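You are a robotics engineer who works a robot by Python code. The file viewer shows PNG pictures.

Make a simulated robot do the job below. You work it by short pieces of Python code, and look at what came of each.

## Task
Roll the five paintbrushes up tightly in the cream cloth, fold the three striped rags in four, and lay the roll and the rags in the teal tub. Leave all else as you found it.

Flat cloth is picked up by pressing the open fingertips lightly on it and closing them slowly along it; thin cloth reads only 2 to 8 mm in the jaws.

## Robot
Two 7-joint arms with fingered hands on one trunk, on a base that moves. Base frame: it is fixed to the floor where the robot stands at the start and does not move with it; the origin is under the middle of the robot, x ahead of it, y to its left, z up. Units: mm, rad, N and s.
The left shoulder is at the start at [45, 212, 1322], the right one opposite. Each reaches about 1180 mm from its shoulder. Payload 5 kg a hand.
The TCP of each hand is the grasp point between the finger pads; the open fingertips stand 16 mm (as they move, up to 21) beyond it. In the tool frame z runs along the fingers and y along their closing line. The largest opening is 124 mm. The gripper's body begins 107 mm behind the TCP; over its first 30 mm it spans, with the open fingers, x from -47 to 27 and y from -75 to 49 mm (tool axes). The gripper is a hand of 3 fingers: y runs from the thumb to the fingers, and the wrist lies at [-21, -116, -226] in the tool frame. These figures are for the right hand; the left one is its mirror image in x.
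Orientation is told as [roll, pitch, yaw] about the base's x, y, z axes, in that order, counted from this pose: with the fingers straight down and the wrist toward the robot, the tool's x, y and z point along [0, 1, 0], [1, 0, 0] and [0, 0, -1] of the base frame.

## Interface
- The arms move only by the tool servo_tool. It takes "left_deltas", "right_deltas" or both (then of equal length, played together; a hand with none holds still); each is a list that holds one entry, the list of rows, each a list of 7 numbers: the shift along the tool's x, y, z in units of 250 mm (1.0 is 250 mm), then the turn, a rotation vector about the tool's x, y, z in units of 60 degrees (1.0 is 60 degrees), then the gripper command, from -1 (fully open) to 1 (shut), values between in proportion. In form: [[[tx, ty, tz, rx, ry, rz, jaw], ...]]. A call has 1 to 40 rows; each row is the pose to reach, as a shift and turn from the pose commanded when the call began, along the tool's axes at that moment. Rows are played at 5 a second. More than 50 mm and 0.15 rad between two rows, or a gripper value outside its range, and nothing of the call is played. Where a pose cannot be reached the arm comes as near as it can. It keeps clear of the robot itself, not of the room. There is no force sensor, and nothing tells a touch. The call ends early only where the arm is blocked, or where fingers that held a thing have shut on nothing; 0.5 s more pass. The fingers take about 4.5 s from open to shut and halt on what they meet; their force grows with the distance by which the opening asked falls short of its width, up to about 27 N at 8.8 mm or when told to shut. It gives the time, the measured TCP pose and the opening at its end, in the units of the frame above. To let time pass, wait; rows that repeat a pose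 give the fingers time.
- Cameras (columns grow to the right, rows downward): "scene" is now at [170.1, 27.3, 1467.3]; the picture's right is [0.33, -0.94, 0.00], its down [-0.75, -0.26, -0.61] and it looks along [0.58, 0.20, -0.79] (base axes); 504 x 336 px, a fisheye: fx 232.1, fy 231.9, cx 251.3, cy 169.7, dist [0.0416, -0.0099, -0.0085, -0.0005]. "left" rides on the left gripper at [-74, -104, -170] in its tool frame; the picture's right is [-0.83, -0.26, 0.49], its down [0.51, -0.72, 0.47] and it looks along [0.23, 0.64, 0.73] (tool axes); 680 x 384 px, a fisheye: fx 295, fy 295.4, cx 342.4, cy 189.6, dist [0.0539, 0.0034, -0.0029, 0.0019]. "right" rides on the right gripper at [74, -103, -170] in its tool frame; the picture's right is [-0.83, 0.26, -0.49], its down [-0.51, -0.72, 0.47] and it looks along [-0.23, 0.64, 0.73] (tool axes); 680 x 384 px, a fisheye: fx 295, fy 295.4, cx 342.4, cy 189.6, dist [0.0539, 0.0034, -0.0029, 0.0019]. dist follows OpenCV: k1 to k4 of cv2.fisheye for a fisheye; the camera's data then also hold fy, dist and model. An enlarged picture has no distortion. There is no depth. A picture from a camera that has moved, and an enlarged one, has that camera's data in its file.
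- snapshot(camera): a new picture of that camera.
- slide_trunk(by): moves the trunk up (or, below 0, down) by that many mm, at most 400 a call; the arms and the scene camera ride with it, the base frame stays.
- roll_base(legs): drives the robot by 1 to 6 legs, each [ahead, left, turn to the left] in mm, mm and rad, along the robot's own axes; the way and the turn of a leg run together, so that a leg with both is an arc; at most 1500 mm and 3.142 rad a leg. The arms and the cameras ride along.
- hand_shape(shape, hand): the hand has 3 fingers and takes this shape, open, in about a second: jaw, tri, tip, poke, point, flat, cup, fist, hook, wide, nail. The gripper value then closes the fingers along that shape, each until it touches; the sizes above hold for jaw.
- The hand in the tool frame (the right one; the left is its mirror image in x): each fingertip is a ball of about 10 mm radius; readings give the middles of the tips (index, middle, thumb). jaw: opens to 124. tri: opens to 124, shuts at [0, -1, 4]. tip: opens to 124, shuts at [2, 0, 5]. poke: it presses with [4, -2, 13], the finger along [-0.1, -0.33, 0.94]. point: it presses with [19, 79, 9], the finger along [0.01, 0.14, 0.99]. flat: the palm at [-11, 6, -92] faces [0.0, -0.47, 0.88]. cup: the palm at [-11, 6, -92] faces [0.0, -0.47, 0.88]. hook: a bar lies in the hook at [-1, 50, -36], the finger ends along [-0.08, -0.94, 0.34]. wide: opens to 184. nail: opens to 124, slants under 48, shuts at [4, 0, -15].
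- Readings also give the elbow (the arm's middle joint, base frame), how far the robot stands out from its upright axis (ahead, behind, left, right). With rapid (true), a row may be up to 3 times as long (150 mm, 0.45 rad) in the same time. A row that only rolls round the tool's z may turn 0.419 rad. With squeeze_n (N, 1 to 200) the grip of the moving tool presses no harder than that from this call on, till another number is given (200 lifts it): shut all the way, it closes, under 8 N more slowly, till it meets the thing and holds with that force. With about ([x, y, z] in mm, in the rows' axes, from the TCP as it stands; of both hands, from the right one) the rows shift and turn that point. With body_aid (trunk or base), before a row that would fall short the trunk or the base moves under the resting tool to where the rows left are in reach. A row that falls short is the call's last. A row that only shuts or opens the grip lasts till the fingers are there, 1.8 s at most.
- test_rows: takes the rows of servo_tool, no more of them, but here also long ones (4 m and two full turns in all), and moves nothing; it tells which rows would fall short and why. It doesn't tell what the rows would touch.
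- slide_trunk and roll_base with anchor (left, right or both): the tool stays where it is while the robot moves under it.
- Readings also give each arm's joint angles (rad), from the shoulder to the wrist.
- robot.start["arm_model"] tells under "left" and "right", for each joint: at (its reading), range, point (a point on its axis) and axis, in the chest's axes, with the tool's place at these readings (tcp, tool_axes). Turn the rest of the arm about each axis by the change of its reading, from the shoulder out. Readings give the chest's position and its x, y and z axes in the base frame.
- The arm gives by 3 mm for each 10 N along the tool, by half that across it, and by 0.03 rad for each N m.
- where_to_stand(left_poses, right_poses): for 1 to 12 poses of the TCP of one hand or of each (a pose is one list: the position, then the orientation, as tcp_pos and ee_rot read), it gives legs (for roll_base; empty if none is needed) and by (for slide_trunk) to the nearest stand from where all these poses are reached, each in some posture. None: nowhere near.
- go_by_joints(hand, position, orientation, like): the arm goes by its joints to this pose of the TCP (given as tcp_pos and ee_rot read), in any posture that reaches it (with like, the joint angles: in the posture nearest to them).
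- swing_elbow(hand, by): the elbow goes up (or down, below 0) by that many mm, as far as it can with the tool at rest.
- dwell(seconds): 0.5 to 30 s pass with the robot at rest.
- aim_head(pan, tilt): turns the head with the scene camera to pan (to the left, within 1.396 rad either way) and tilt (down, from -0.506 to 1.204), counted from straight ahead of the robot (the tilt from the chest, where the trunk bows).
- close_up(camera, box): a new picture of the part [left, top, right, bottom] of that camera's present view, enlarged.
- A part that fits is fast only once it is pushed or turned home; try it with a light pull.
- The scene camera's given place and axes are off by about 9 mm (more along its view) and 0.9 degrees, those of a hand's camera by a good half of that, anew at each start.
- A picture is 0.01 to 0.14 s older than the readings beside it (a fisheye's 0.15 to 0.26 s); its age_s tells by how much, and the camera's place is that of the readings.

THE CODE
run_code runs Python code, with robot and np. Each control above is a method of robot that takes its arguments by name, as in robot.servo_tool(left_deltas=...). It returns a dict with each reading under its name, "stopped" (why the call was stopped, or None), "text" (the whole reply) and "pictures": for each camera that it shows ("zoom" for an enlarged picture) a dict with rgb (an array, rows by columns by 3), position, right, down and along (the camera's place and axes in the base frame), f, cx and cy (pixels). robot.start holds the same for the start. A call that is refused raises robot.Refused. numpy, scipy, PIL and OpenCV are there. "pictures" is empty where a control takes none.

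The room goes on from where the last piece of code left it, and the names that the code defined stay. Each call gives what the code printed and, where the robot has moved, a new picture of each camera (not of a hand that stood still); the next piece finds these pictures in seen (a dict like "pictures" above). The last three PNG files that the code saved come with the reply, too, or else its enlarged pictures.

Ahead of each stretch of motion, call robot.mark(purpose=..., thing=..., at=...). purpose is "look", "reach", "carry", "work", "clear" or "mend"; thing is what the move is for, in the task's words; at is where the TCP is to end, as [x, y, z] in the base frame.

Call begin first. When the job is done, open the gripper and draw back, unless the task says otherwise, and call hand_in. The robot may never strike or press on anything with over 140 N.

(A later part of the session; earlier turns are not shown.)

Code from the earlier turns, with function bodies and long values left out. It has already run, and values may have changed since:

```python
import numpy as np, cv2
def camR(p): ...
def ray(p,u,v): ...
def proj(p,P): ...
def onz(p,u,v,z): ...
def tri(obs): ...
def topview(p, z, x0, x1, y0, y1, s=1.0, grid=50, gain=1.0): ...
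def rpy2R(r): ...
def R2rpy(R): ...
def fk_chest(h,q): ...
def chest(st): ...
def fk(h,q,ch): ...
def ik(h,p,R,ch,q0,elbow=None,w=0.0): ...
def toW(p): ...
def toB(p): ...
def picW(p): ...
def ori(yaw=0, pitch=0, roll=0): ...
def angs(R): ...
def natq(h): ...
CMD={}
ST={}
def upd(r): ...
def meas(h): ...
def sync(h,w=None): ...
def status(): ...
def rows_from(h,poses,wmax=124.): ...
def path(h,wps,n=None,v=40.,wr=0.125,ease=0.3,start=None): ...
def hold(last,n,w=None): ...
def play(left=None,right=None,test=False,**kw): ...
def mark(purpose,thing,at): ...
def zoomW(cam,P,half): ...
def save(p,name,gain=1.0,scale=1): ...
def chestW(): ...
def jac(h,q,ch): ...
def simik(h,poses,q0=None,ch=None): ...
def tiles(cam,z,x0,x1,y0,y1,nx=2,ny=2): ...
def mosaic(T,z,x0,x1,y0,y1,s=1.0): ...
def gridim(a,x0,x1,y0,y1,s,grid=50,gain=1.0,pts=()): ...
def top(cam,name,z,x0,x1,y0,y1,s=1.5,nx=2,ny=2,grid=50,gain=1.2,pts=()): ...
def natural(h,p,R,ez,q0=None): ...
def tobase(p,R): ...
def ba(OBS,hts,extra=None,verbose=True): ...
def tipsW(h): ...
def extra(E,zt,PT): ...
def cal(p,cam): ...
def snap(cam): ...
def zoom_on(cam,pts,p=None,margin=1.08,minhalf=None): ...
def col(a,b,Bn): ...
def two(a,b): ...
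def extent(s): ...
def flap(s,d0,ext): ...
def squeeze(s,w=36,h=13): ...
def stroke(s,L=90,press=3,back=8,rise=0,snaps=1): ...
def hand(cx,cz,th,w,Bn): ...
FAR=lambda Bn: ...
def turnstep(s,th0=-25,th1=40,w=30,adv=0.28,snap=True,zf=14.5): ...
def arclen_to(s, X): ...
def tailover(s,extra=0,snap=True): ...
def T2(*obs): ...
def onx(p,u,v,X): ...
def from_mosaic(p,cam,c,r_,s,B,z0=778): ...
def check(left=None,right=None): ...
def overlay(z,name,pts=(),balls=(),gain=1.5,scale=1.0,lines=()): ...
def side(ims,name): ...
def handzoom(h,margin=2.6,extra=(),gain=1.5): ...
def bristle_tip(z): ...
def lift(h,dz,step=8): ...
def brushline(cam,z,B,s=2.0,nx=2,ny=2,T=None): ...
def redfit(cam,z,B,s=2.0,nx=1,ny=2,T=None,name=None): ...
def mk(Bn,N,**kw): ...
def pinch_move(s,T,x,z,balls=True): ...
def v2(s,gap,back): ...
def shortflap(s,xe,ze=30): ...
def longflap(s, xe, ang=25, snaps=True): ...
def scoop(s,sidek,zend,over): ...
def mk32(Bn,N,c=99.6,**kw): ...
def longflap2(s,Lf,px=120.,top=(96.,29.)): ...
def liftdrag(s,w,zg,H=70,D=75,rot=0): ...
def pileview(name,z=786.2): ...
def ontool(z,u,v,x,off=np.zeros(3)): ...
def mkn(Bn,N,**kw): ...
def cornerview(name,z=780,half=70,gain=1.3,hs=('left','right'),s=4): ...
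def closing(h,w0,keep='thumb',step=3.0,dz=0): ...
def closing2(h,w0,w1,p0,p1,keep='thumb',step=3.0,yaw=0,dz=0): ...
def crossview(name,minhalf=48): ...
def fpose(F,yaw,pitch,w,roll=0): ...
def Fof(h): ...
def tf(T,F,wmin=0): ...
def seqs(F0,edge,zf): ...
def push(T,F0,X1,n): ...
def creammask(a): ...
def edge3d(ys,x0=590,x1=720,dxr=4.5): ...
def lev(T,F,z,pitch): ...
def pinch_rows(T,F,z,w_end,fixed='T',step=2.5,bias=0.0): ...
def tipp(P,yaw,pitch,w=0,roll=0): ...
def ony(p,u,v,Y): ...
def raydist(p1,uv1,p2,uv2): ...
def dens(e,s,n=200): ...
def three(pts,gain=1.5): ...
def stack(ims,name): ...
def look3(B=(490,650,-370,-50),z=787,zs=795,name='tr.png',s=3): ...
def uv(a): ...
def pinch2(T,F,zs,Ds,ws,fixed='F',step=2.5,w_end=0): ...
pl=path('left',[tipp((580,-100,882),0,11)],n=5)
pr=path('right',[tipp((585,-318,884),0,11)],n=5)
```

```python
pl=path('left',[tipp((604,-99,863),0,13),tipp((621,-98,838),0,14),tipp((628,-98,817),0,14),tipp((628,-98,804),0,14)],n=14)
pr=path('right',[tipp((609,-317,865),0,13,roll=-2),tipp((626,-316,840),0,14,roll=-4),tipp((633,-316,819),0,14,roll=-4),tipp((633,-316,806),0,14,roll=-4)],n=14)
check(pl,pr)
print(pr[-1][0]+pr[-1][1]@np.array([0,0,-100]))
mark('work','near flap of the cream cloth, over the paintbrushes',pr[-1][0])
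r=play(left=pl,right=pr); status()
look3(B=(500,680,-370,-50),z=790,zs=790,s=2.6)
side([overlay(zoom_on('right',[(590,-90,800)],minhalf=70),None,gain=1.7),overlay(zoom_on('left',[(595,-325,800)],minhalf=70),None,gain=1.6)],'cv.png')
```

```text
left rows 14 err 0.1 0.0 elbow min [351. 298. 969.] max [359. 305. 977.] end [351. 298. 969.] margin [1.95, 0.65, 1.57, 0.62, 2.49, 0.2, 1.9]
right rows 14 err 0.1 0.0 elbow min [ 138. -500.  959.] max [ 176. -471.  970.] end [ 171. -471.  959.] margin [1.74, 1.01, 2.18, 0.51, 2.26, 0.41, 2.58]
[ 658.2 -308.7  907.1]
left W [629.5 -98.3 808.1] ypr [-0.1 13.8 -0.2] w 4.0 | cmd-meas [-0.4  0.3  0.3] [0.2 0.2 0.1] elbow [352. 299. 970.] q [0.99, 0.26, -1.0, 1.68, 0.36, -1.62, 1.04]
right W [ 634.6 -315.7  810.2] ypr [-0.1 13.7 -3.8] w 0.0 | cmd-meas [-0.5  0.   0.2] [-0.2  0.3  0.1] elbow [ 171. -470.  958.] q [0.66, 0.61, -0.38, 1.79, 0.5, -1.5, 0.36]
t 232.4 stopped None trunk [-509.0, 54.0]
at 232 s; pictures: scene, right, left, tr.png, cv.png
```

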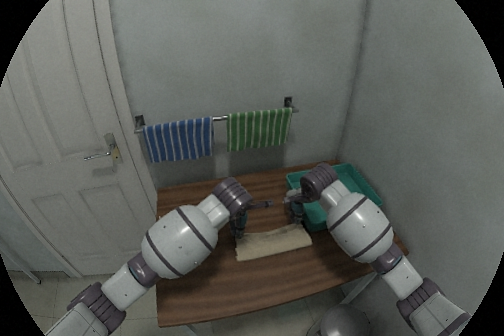

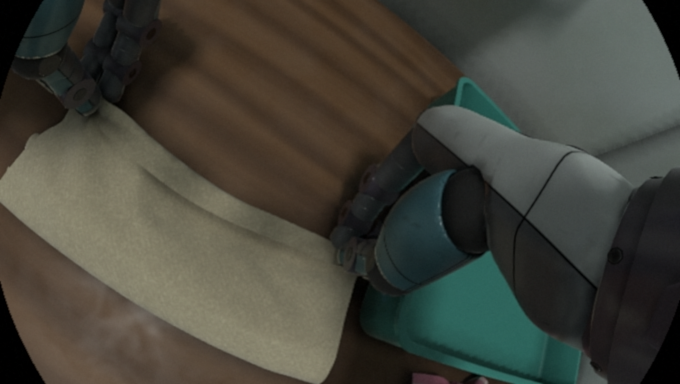

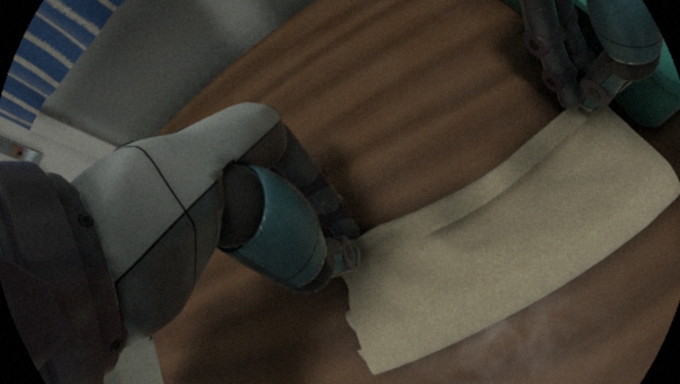

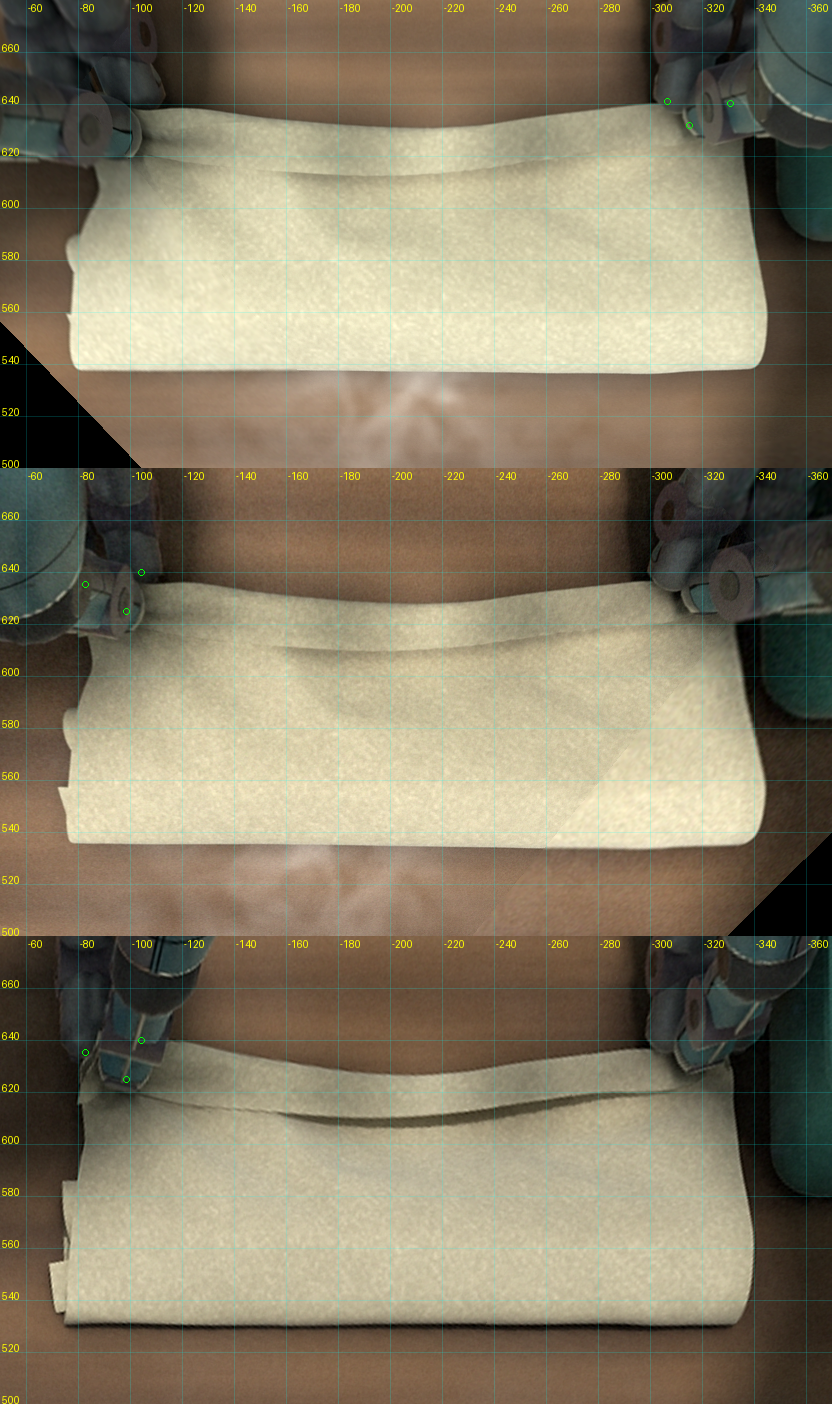

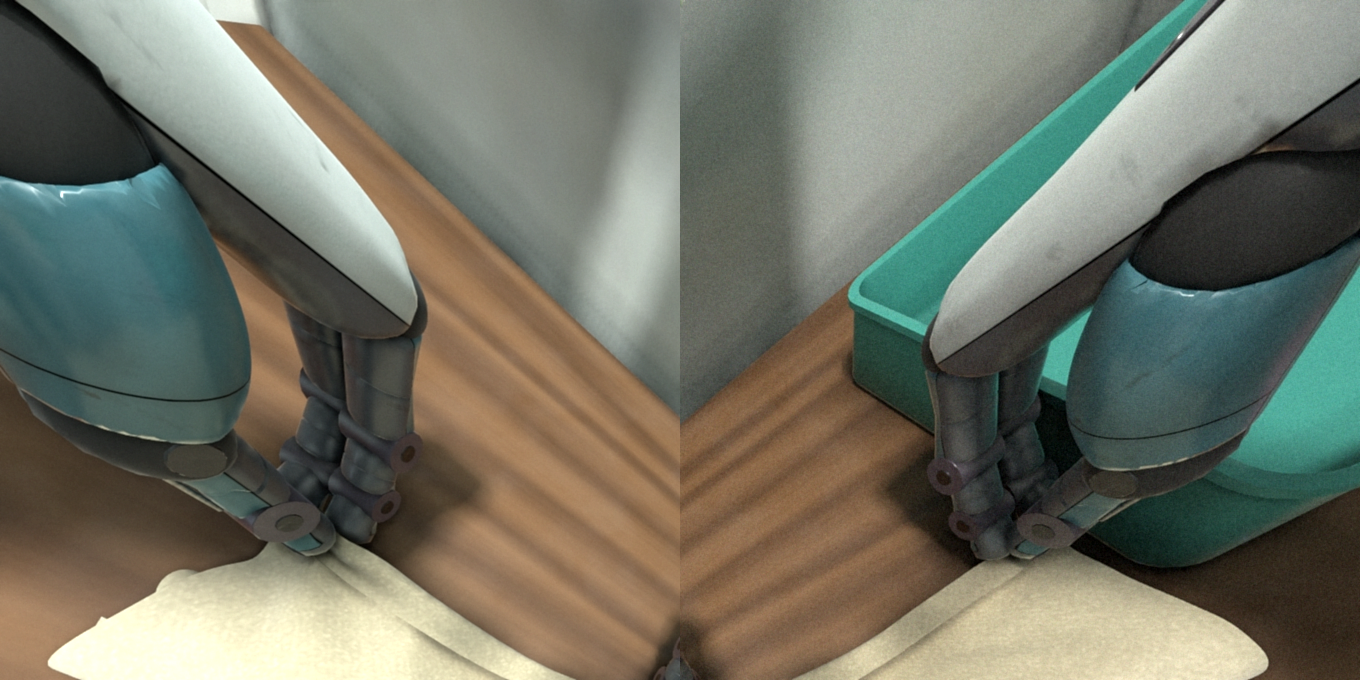

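```python
def release_rows(h,w1,dz,n=5,keep='thumb',dp=(0,0,0),yaw=None,pitch=None,roll=None):
    p,R,w=CMD[h]; a=np.array(angs(R)); b=np.array([a[0] if yaw is None else yaw,a[1] if pitch is None else pitch,a[2] if roll is None else roll]); out=[]
    sg={'thumb':-1,'fingers':1,None:0}[keep]; P0=p+R@np.array([0,sg*(w/2+9),4.5])
    for k in range(1,n+1):
        f=k/n; Rk=ori(*(a+(b-a)*f)); wk=w+(w1-w)*f
        out.append([P0+np.array(dp)*f+[0,0,dz*f]-Rk@np.array([0,sg*(wk/2+9),4.5]),Rk,wk])
    return out
GL=[np.array([559,-130,797.5]),ori(-15,-2),76]; GR=[np.array([562.5,-280,800.5]),ori(15,-2),76]
pl=release_rows('left',24,3,dp=(5,0,0),pitch=8); pr=release_rows('right',24,3,dp=(5,0,0),pitch=8)
pl+=path('left',[[pl[-1][0]+[0,0,18],ori(-2,6),32],[np.array([605,-112,842.]),ori(-8,2),54],[GL[0]+[2,0,38],GL[1],76]],n=11,start=pl[-1])
pr+=path('right',[[pr[-1][0]+[0,2,18],ori(2,6,-3),32],[np.array([609,-298,845.]),ori(8,2),54],[GR[0]+[2,0,38],GR[1],76]],n=11,start=pr[-1])
check(pl,pr)
def camgap(pl,pr): return min(np.linalg.norm(a[0]+a[1]@np.array([-74,-104,-170.])-b[0]-b[1]@np.array([74,-103,-170.])) for a,b in zip(pl,pr))
def wristgap(pl,pr): return min(np.linalg.norm(a[0]+a[1]@np.array([21,-116,-226.])-b[0]-b[1]@np.array([-21,-116,-226.])) for a,b in zip(pl,pr))
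print(camgap(pl,pr),wristgap(pl,pr))
mark('reach','bundle of paintbrushes in the cream cloth',GR[0])
r=play(left=pl,right=pr); status()
look3(B=(500,690,-370,-50),z=790,zs=790,s=2.6)
side([overlay(zoom_on('right',[(590,-110,800)],minhalf=80),None,gain=1.7),overlay(zoom_on('left',[(595,-305,800)],minhalf=80),None,gain=1.6)],'cv.png')
```

```text
left rows 16 err 0.2 0.0 elbow min [327. 301. 959.] max [355. 338. 976.] end [327. 338. 959.] margin [1.96, 0.66, 1.41, 0.56, 2.52, 0.39, 1.94]
right rows 16 err 0.2 0.0 elbow min [  59. -516.  955.] max [ 169. -470.  965.] end [  59. -516.  965.] margin [1.53, 1.01, 2.19, 0.42, 2.26, 0.52, 2.64]
58.31645815613161 243.94101326118468
left W [ 561.7 -129.9  835.3] ypr [-15.2  -2.2  -0.1] w 69.3 | cmd-meas [-0.7 -0.1  0.2] [0.2 0.2 0.2] elbow [327. 339. 959.] q [0.95, 0.34, -1.16, 1.96, 0.15, -1.5, 1.02]
right W [ 564.8 -280.3  838.2] ypr [14.8 -1.9  0.2] w 66.5 | cmd-meas [-0.3  0.3  0.3] [-0.1 -0.1  0.2] elbow [  59. -516.  965.] q [0.38, 0.73, -0.26, 2.09, 0.6, -1.19, 0.25]
t 236.0 stopped None trunk [-509.0, 54.0]
at 236 s; pictures: scene, right, left, tr.png, cv.png
```

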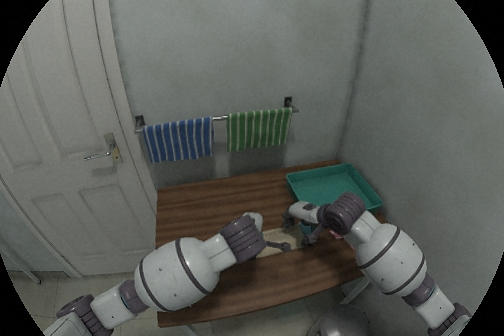

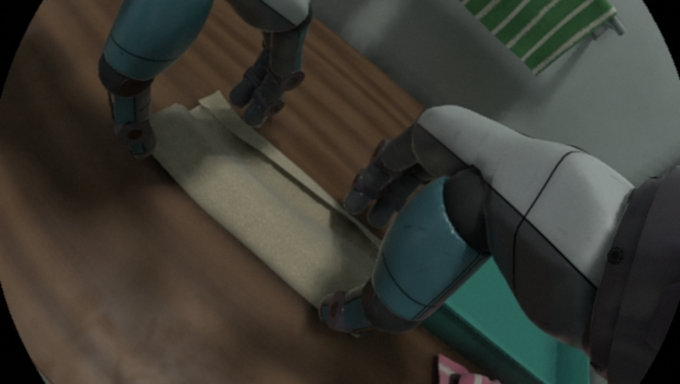

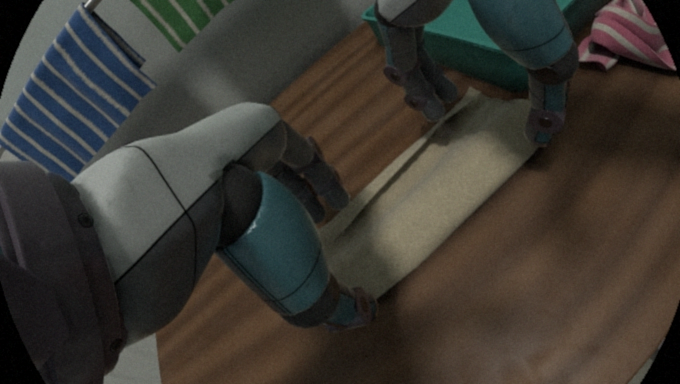

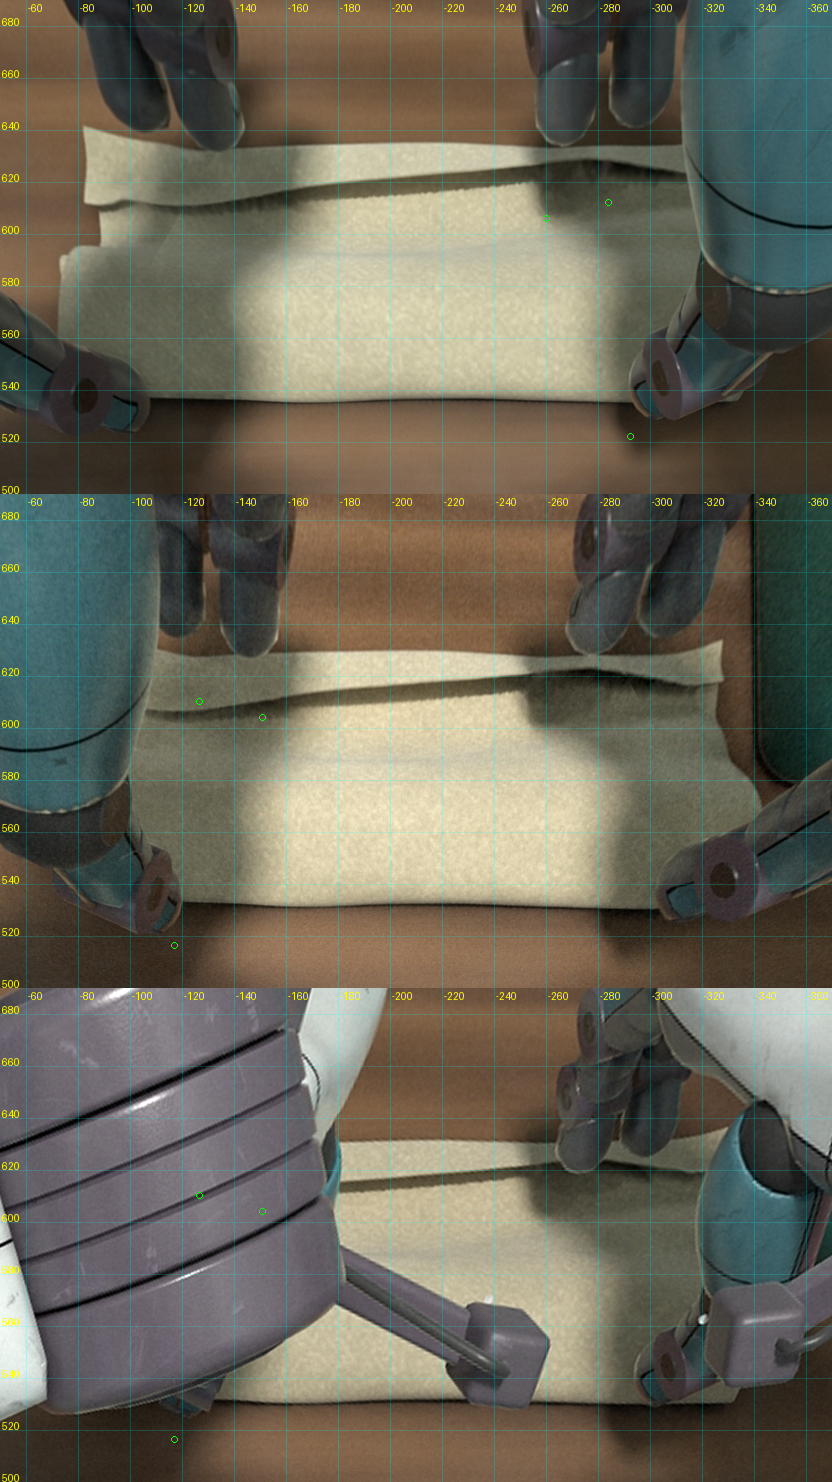

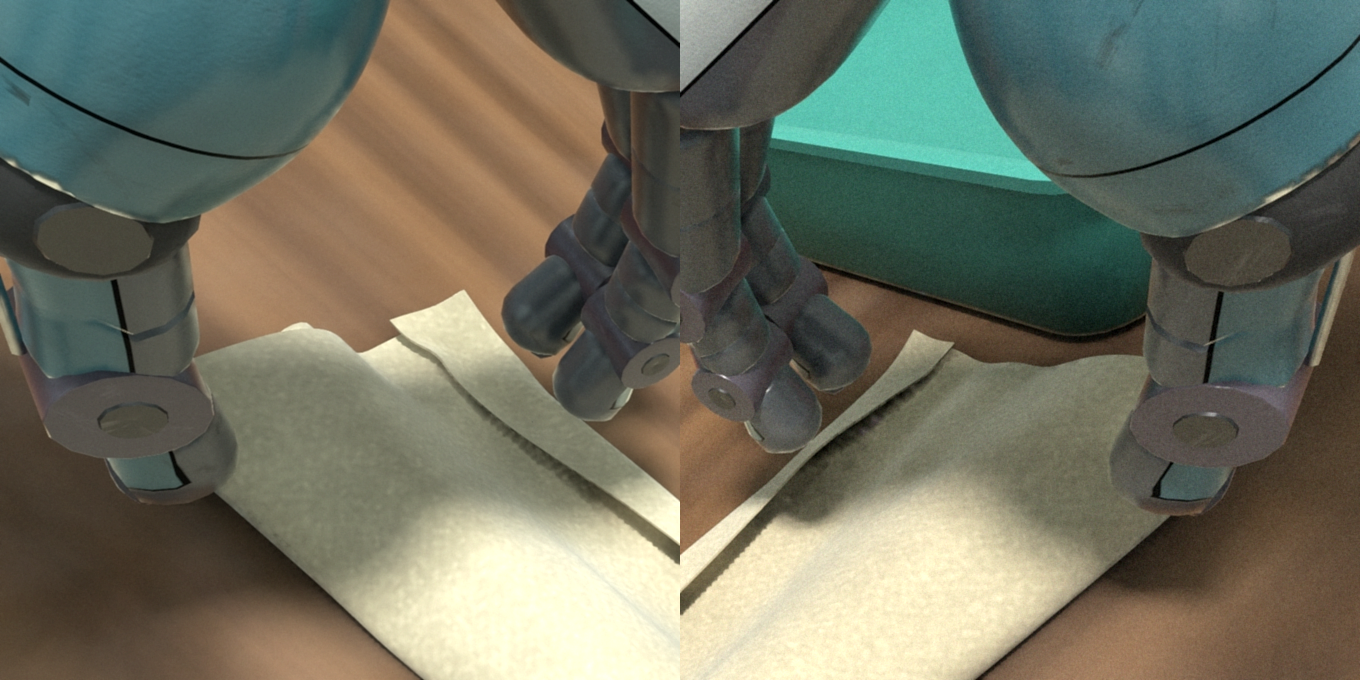

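```python
GL=[np.array([558,-130,798.]),ori(-15,-2),60]; GR=[np.array([562,-280,801.]),ori(15,-2),60]
pl=path('left',[[GL[0]+[0,0,20],GL[1],60],GL],n=8); pr=path('right',[[GR[0]+[0,0,20],GR[1],60],GR],n=8)
ws=[55,50,45,40,36,32,32]
pl+=[[GL[0],GL[1],w] for w in ws]; pr+=[[GR[0],GR[1],w] for w in ws]
mark('reach','bundle of paintbrushes in the cream cloth',GR[0])
r=play(left=pl,right=pr,squeeze_n=10); status()
print(ST['left_fingertips'],ST['right_fingertips'])
look3(B=(500,690,-370,-50),z=790,zs=790,s=2.6)
side([overlay(zoom_on('right',[(570,-120,800)],minhalf=70),None,gain=1.7),overlay(zoom_on('left',[(575,-290,800)],minhalf=70),None,gain=1.6)],'cv.png')
```

```text
left W [ 558.7 -130.2  799.3] ypr [-15.1  -2.3  -0.2] w 46.2 | cmd-meas [-0.7  0.2 -1.3] [0.2 0.2 0.1] elbow [312. 341. 948.] q [0.91, 0.35, -1.17, 1.92, 0.1, -1.44, 1.03]
right W [ 562.5 -279.7  803. ] ypr [14.7 -1.9  0.2] w 42.1 | cmd-meas [-0.5 -0.3 -2. ] [-0.2 -0.2  0.3] elbow [  49. -508.  957.] q [0.35, 0.71, -0.28, 2.04, 0.57, -1.12, 0.23]
t 240.3 stopped None trunk [-509.0, 54.0]
[[-8.7, 33.7, 4.8], [16.0, 31.0, 4.0], [-1.0, -31.7, 3.3]] [[7.8, 31.2, 4.2], [-15.6, 29.7, 4.4], [1.2, -30.2, 3.1]]
at 243 s; pictures: scene, right, left, tr.png, cv.png
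```

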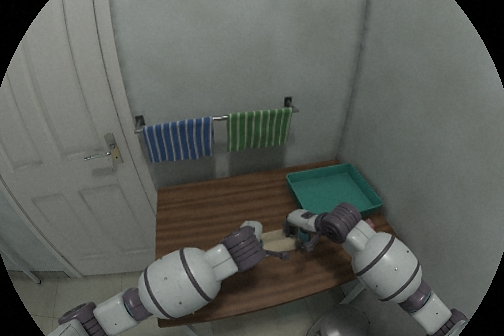

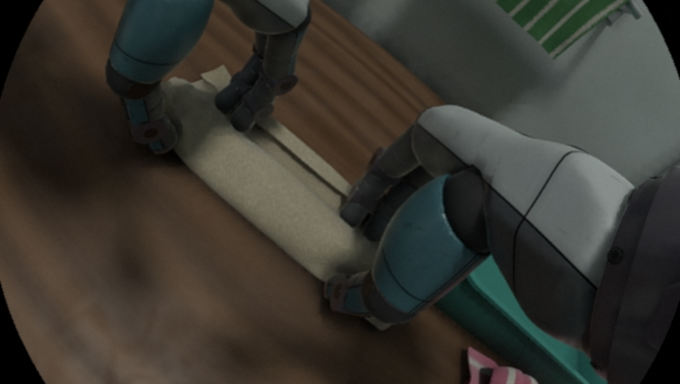

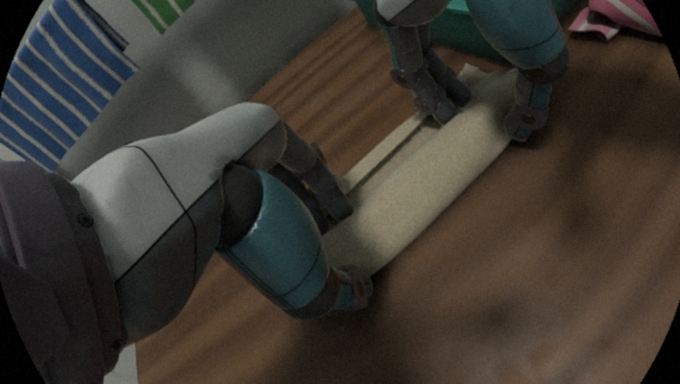

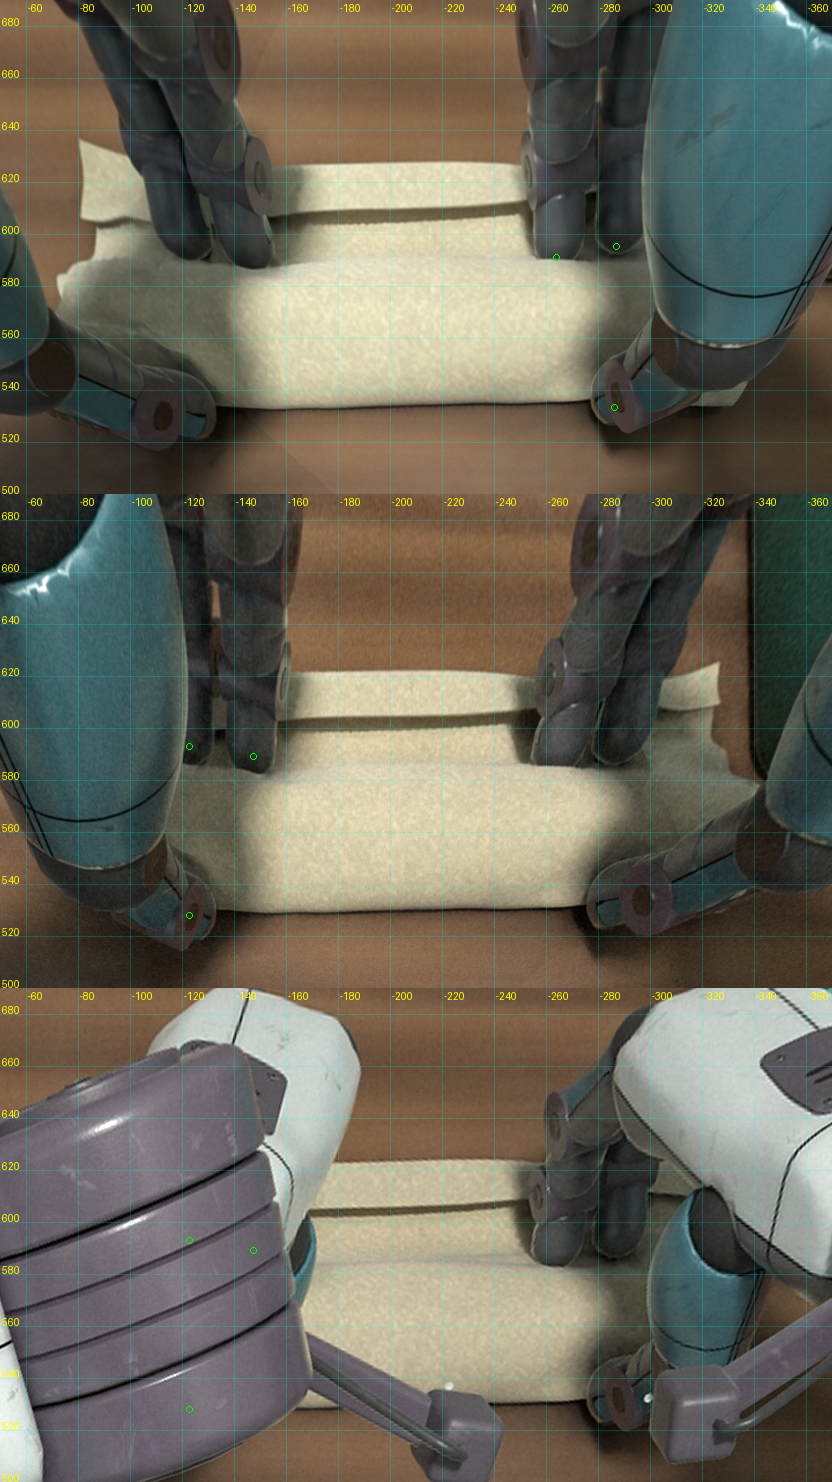

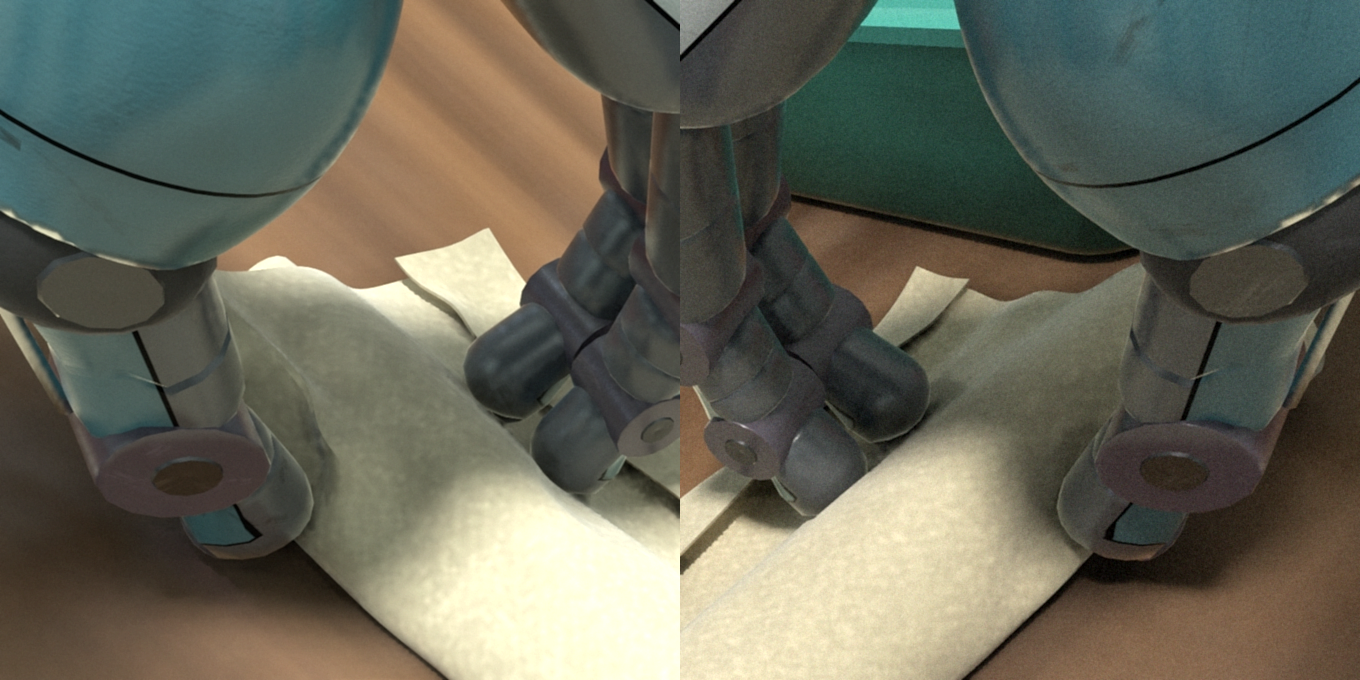

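```python
pl=[[GL[0],GL[1],0]]+[[GL[0]+[0,0,d],GL[1],0] for d in (3,7,12,18,25,32)]
pr=[[GR[0],GR[1],0]]+[[GR[0]+[0,0,d],GR[1],0] for d in (3,7,12,18,25,32)]
mark('work','roll of paintbrushes, end turned under',pr[-1][0])
r=play(left=pl,right=pr,squeeze_n=10); status()
print(ST['left_fingertips'],ST['right_fingertips'])
look3(B=(500,690,-370,-50),z=820,zs=820,s=2.6)
side([overlay(zoom_on('right',[(570,-120,820)],minhalf=70),None,gain=1.7),overlay(zoom_on('left',[(575,-290,820)],minhalf=70),None,gain=1.6)],'cv.png')
```

```text
STOPPED stopped in row 7 (left hand): the held thing left the tool; the commanded pose is now the measured one time: 244.7
left_tcp_pos: [694.2, 192.3, 826.0]
left_ee_rot: [-0.002, -0.039, 1.578]
left_grip_width: 27.0
left_shape: jaw
left_fingertips: [[-8.0, 24.3, 5.0], [14.7, 25.2, 5.5], [-0.2, -23.8, 3.8]]
left_joint angles: [0.934, 0.344, -1.161, 1.951, 0.136, -1.485, 1.019]
left_elbow: [304.9, -161.0, 956.0]
right_tcp_pos: [837.1, 236.2, 828.8]
right_ee_rot: [0.004, -0.031, 2.1]
right_grip_width: 26.2
right_shape: jaw
right_fingertips: [[8.7, 21.9, 5.3], [-15.1, 24.7, 4.6], [0.2, -21.8, 2.7]]
right_joint angles: [0.368, 0.73, -0.264, 2.08, 0.592, -1.169, 0.244]
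right_elbow: [1200.0, -189.1, 962.9]
left joints allow a turn about the tool's z of: [4.189, -0.873]
right joints allow a turn about the 
left W [ 558.5 -130.3  826. ] ypr [-15.2  -2.2  -0.1] w 27.0 | cmd-meas [0. 0. 0.] [0. 0. 0.] elbow [323. 340. 956.] q [0.93, 0.34, -1.16, 1.95, 0.14, -1.49, 1.02]
right W [ 562.4 -279.8  828.8] ypr [14.7 -1.8  0.2] w 26.2 | cmd-meas [0. 0. 0.] [0. 0. 0.] elbow [  55. -515.  963.] q [0.37, 0.73, -0.26, 2.08, 0.59, -1.17, 0.24]
t 244.7 stopped stopped in row 7 (left hand): the held thing left the tool; the commanded pose is now the measured one trunk [-509.0, 55.0]
[[-8.0, 24.3, 5.0], [14.7, 25.2, 5.5], [-0.2, -23.8, 3.8]] [[8.7, 21.9, 5.3], [-15.1, 24.7, 4.6], [0.2, -21.8, 2.7]]
at 245 s; pictures: scene, right, left, tr.png, cv.png
```

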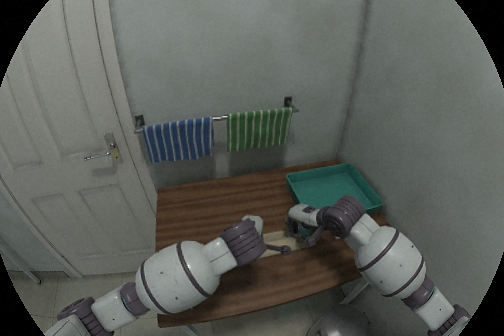

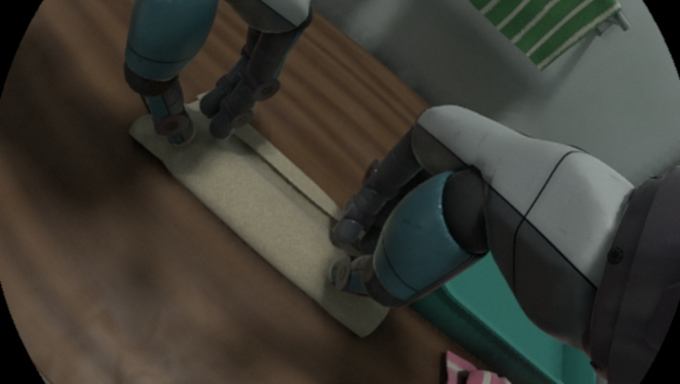

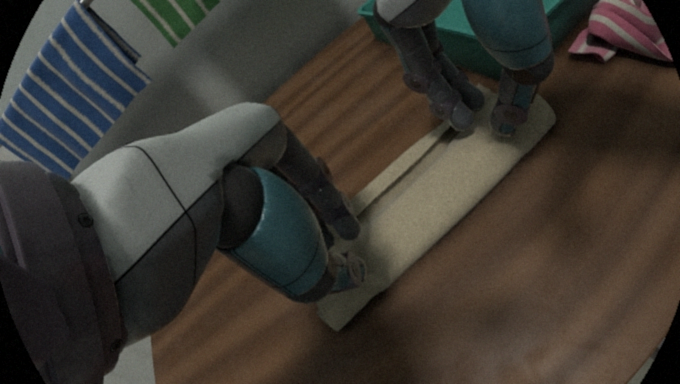

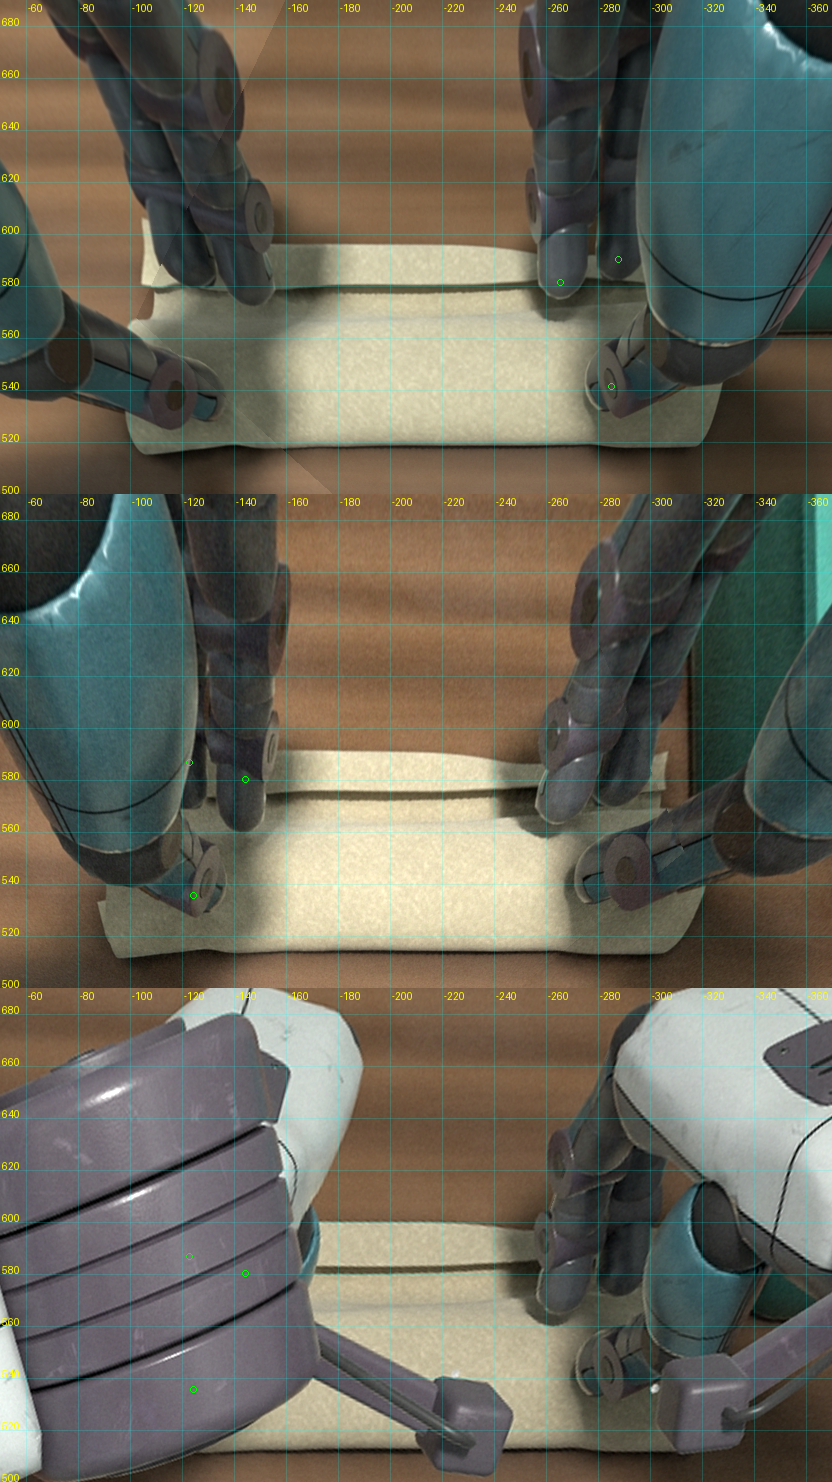

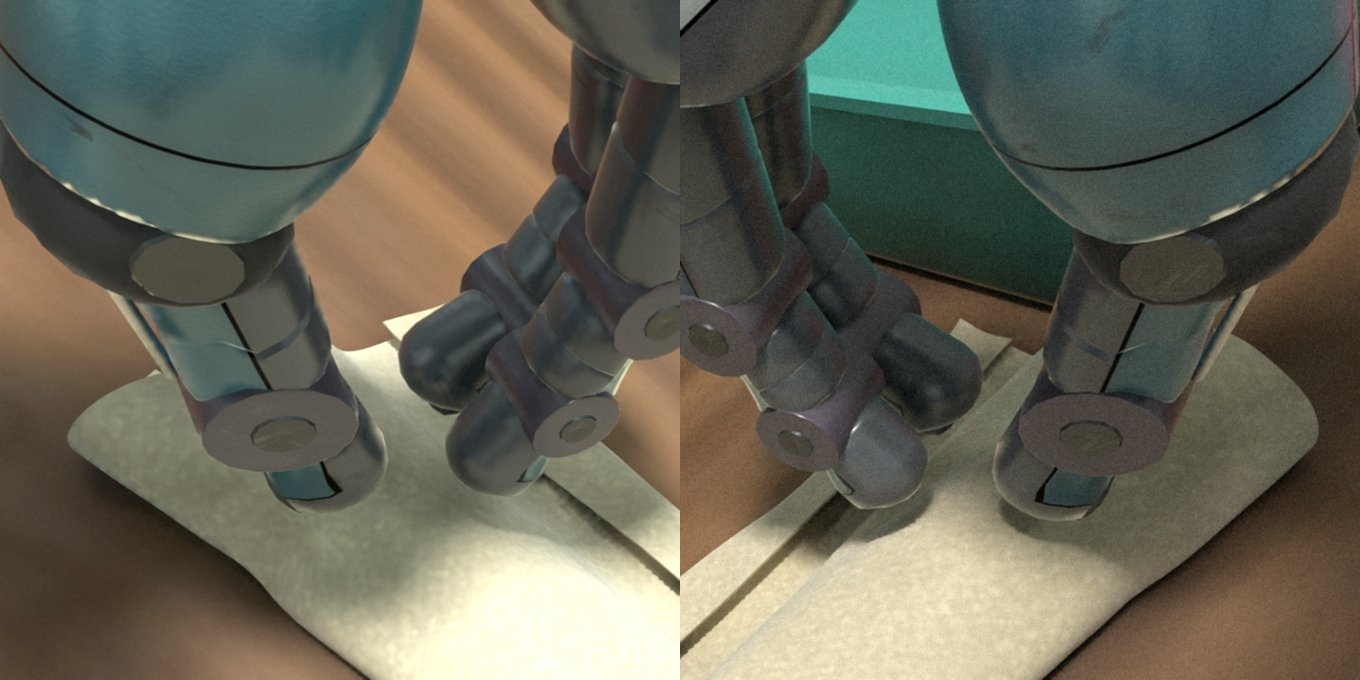

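```python
mark('mend','roll of paintbrushes',GL[0])
r=robot.hand_shape(shape='nail',hand='left'); upd(r); sync('left',124)
print(ST['left_grip_width'],ST['left_fingertips'])
r=robot.hand_shape(shape='nail',hand='right'); upd(r); sync('right',124)
print(ST['right_grip_width'],ST['right_fingertips'])
pl=path('left',[[np.array([558,-138,826.]),ori(-15,-1),68]],n=10); pr=path('right',[[np.array([562,-272,829.]),ori(15,-1),58]],n=10)
print(camgap(pl,pr))
```

```text
115.9 [[-0.1, 68.8, 4.5], [12.7, -3.6, -55.8], [-0.4, -68.7, 4.2]]
119.2 [[2.6, 69.7, 3.9], [-12.9, -7.3, -52.5], [0.6, -67.4, 4.3]]
46.51054408869164
at 247 s; pictures: scene, right, left
```

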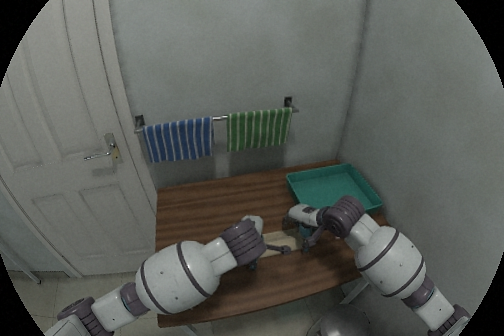

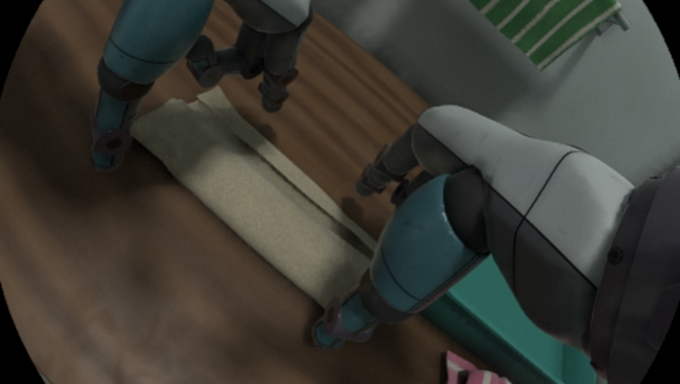

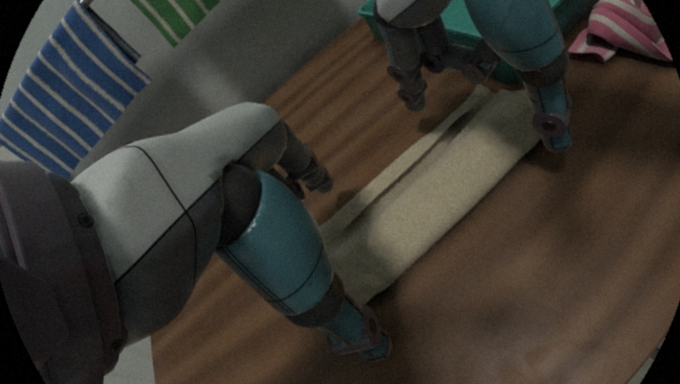

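```python
RL=ori(-8,-1,-8); RR=ori(8,-1,8)
pl=path('left',[[np.array([558,-143,824.]),RL,64]],n=12); pr=path('right',[[np.array([562,-275,827.]),RR,54]],n=12)
print(camgap(pl,pr)); check(pl,pr)
mark('mend','roll of paintbrushes',pl[-1][0])
r=play(left=pl+hold(pl[-1],1),right=pr+hold(pr[-1],1),squeeze_n=200); status()
print(ST['left_fingertips'],ST['right_fingertips'])
crossview('cv.png',minhalf=65)
look3(B=(500,690,-370,-50),z=790,zs=790,s=2.6)
```

```text
63.337012964214345
left rows 12 err 0.0 0.0 elbow min [304. 332. 940.] max [322. 339. 955.] end [304. 332. 940.] margin [2.03, 0.73, 1.41, 0.56, 2.73, 0.52, 1.86]
right rows 12 err 0.0 0.0 elbow min [  48. -514.  951.] max [  55. -502.  963.] end [  48. -502.  951.] margin [1.5, 1.09, 2.3, 0.43, 2.22, 0.83, 2.66]
left W [ 557.9 -142.9  824.1] ypr [-8.2 -1.1 -8. ] w 63.8 | cmd-meas [ 0.1 -0.1 -0.1] [0.  0.1 0.2] elbow [302. 332. 939.] q [0.87, 0.33, -1.1, 1.95, 0.13, -1.46, 1.13]
right W [ 561.8 -274.9  827.4] ypr [ 8.1 -0.9  7.7] w 53.5 | cmd-meas [ 0.2 -0.1 -0.4] [ 0.3 -0.  -0.1] elbow [  48. -503.  952.] q [0.35, 0.69, -0.21, 2.06, 0.64, -1.18, 0.34]
t 250.5 stopped None trunk [-509.0, 55.0]
[[-0.8, 40.8, -1.9], [13.2, -4.0, -56.5], [1.0, -43.8, -1.6]] [[2.3, 36.8, -10.0], [-13.1, -5.1, -56.0], [1.8, -38.2, -10.9]]
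at 251 s; pictures: scene, right, left, cv.png, tr.png
```

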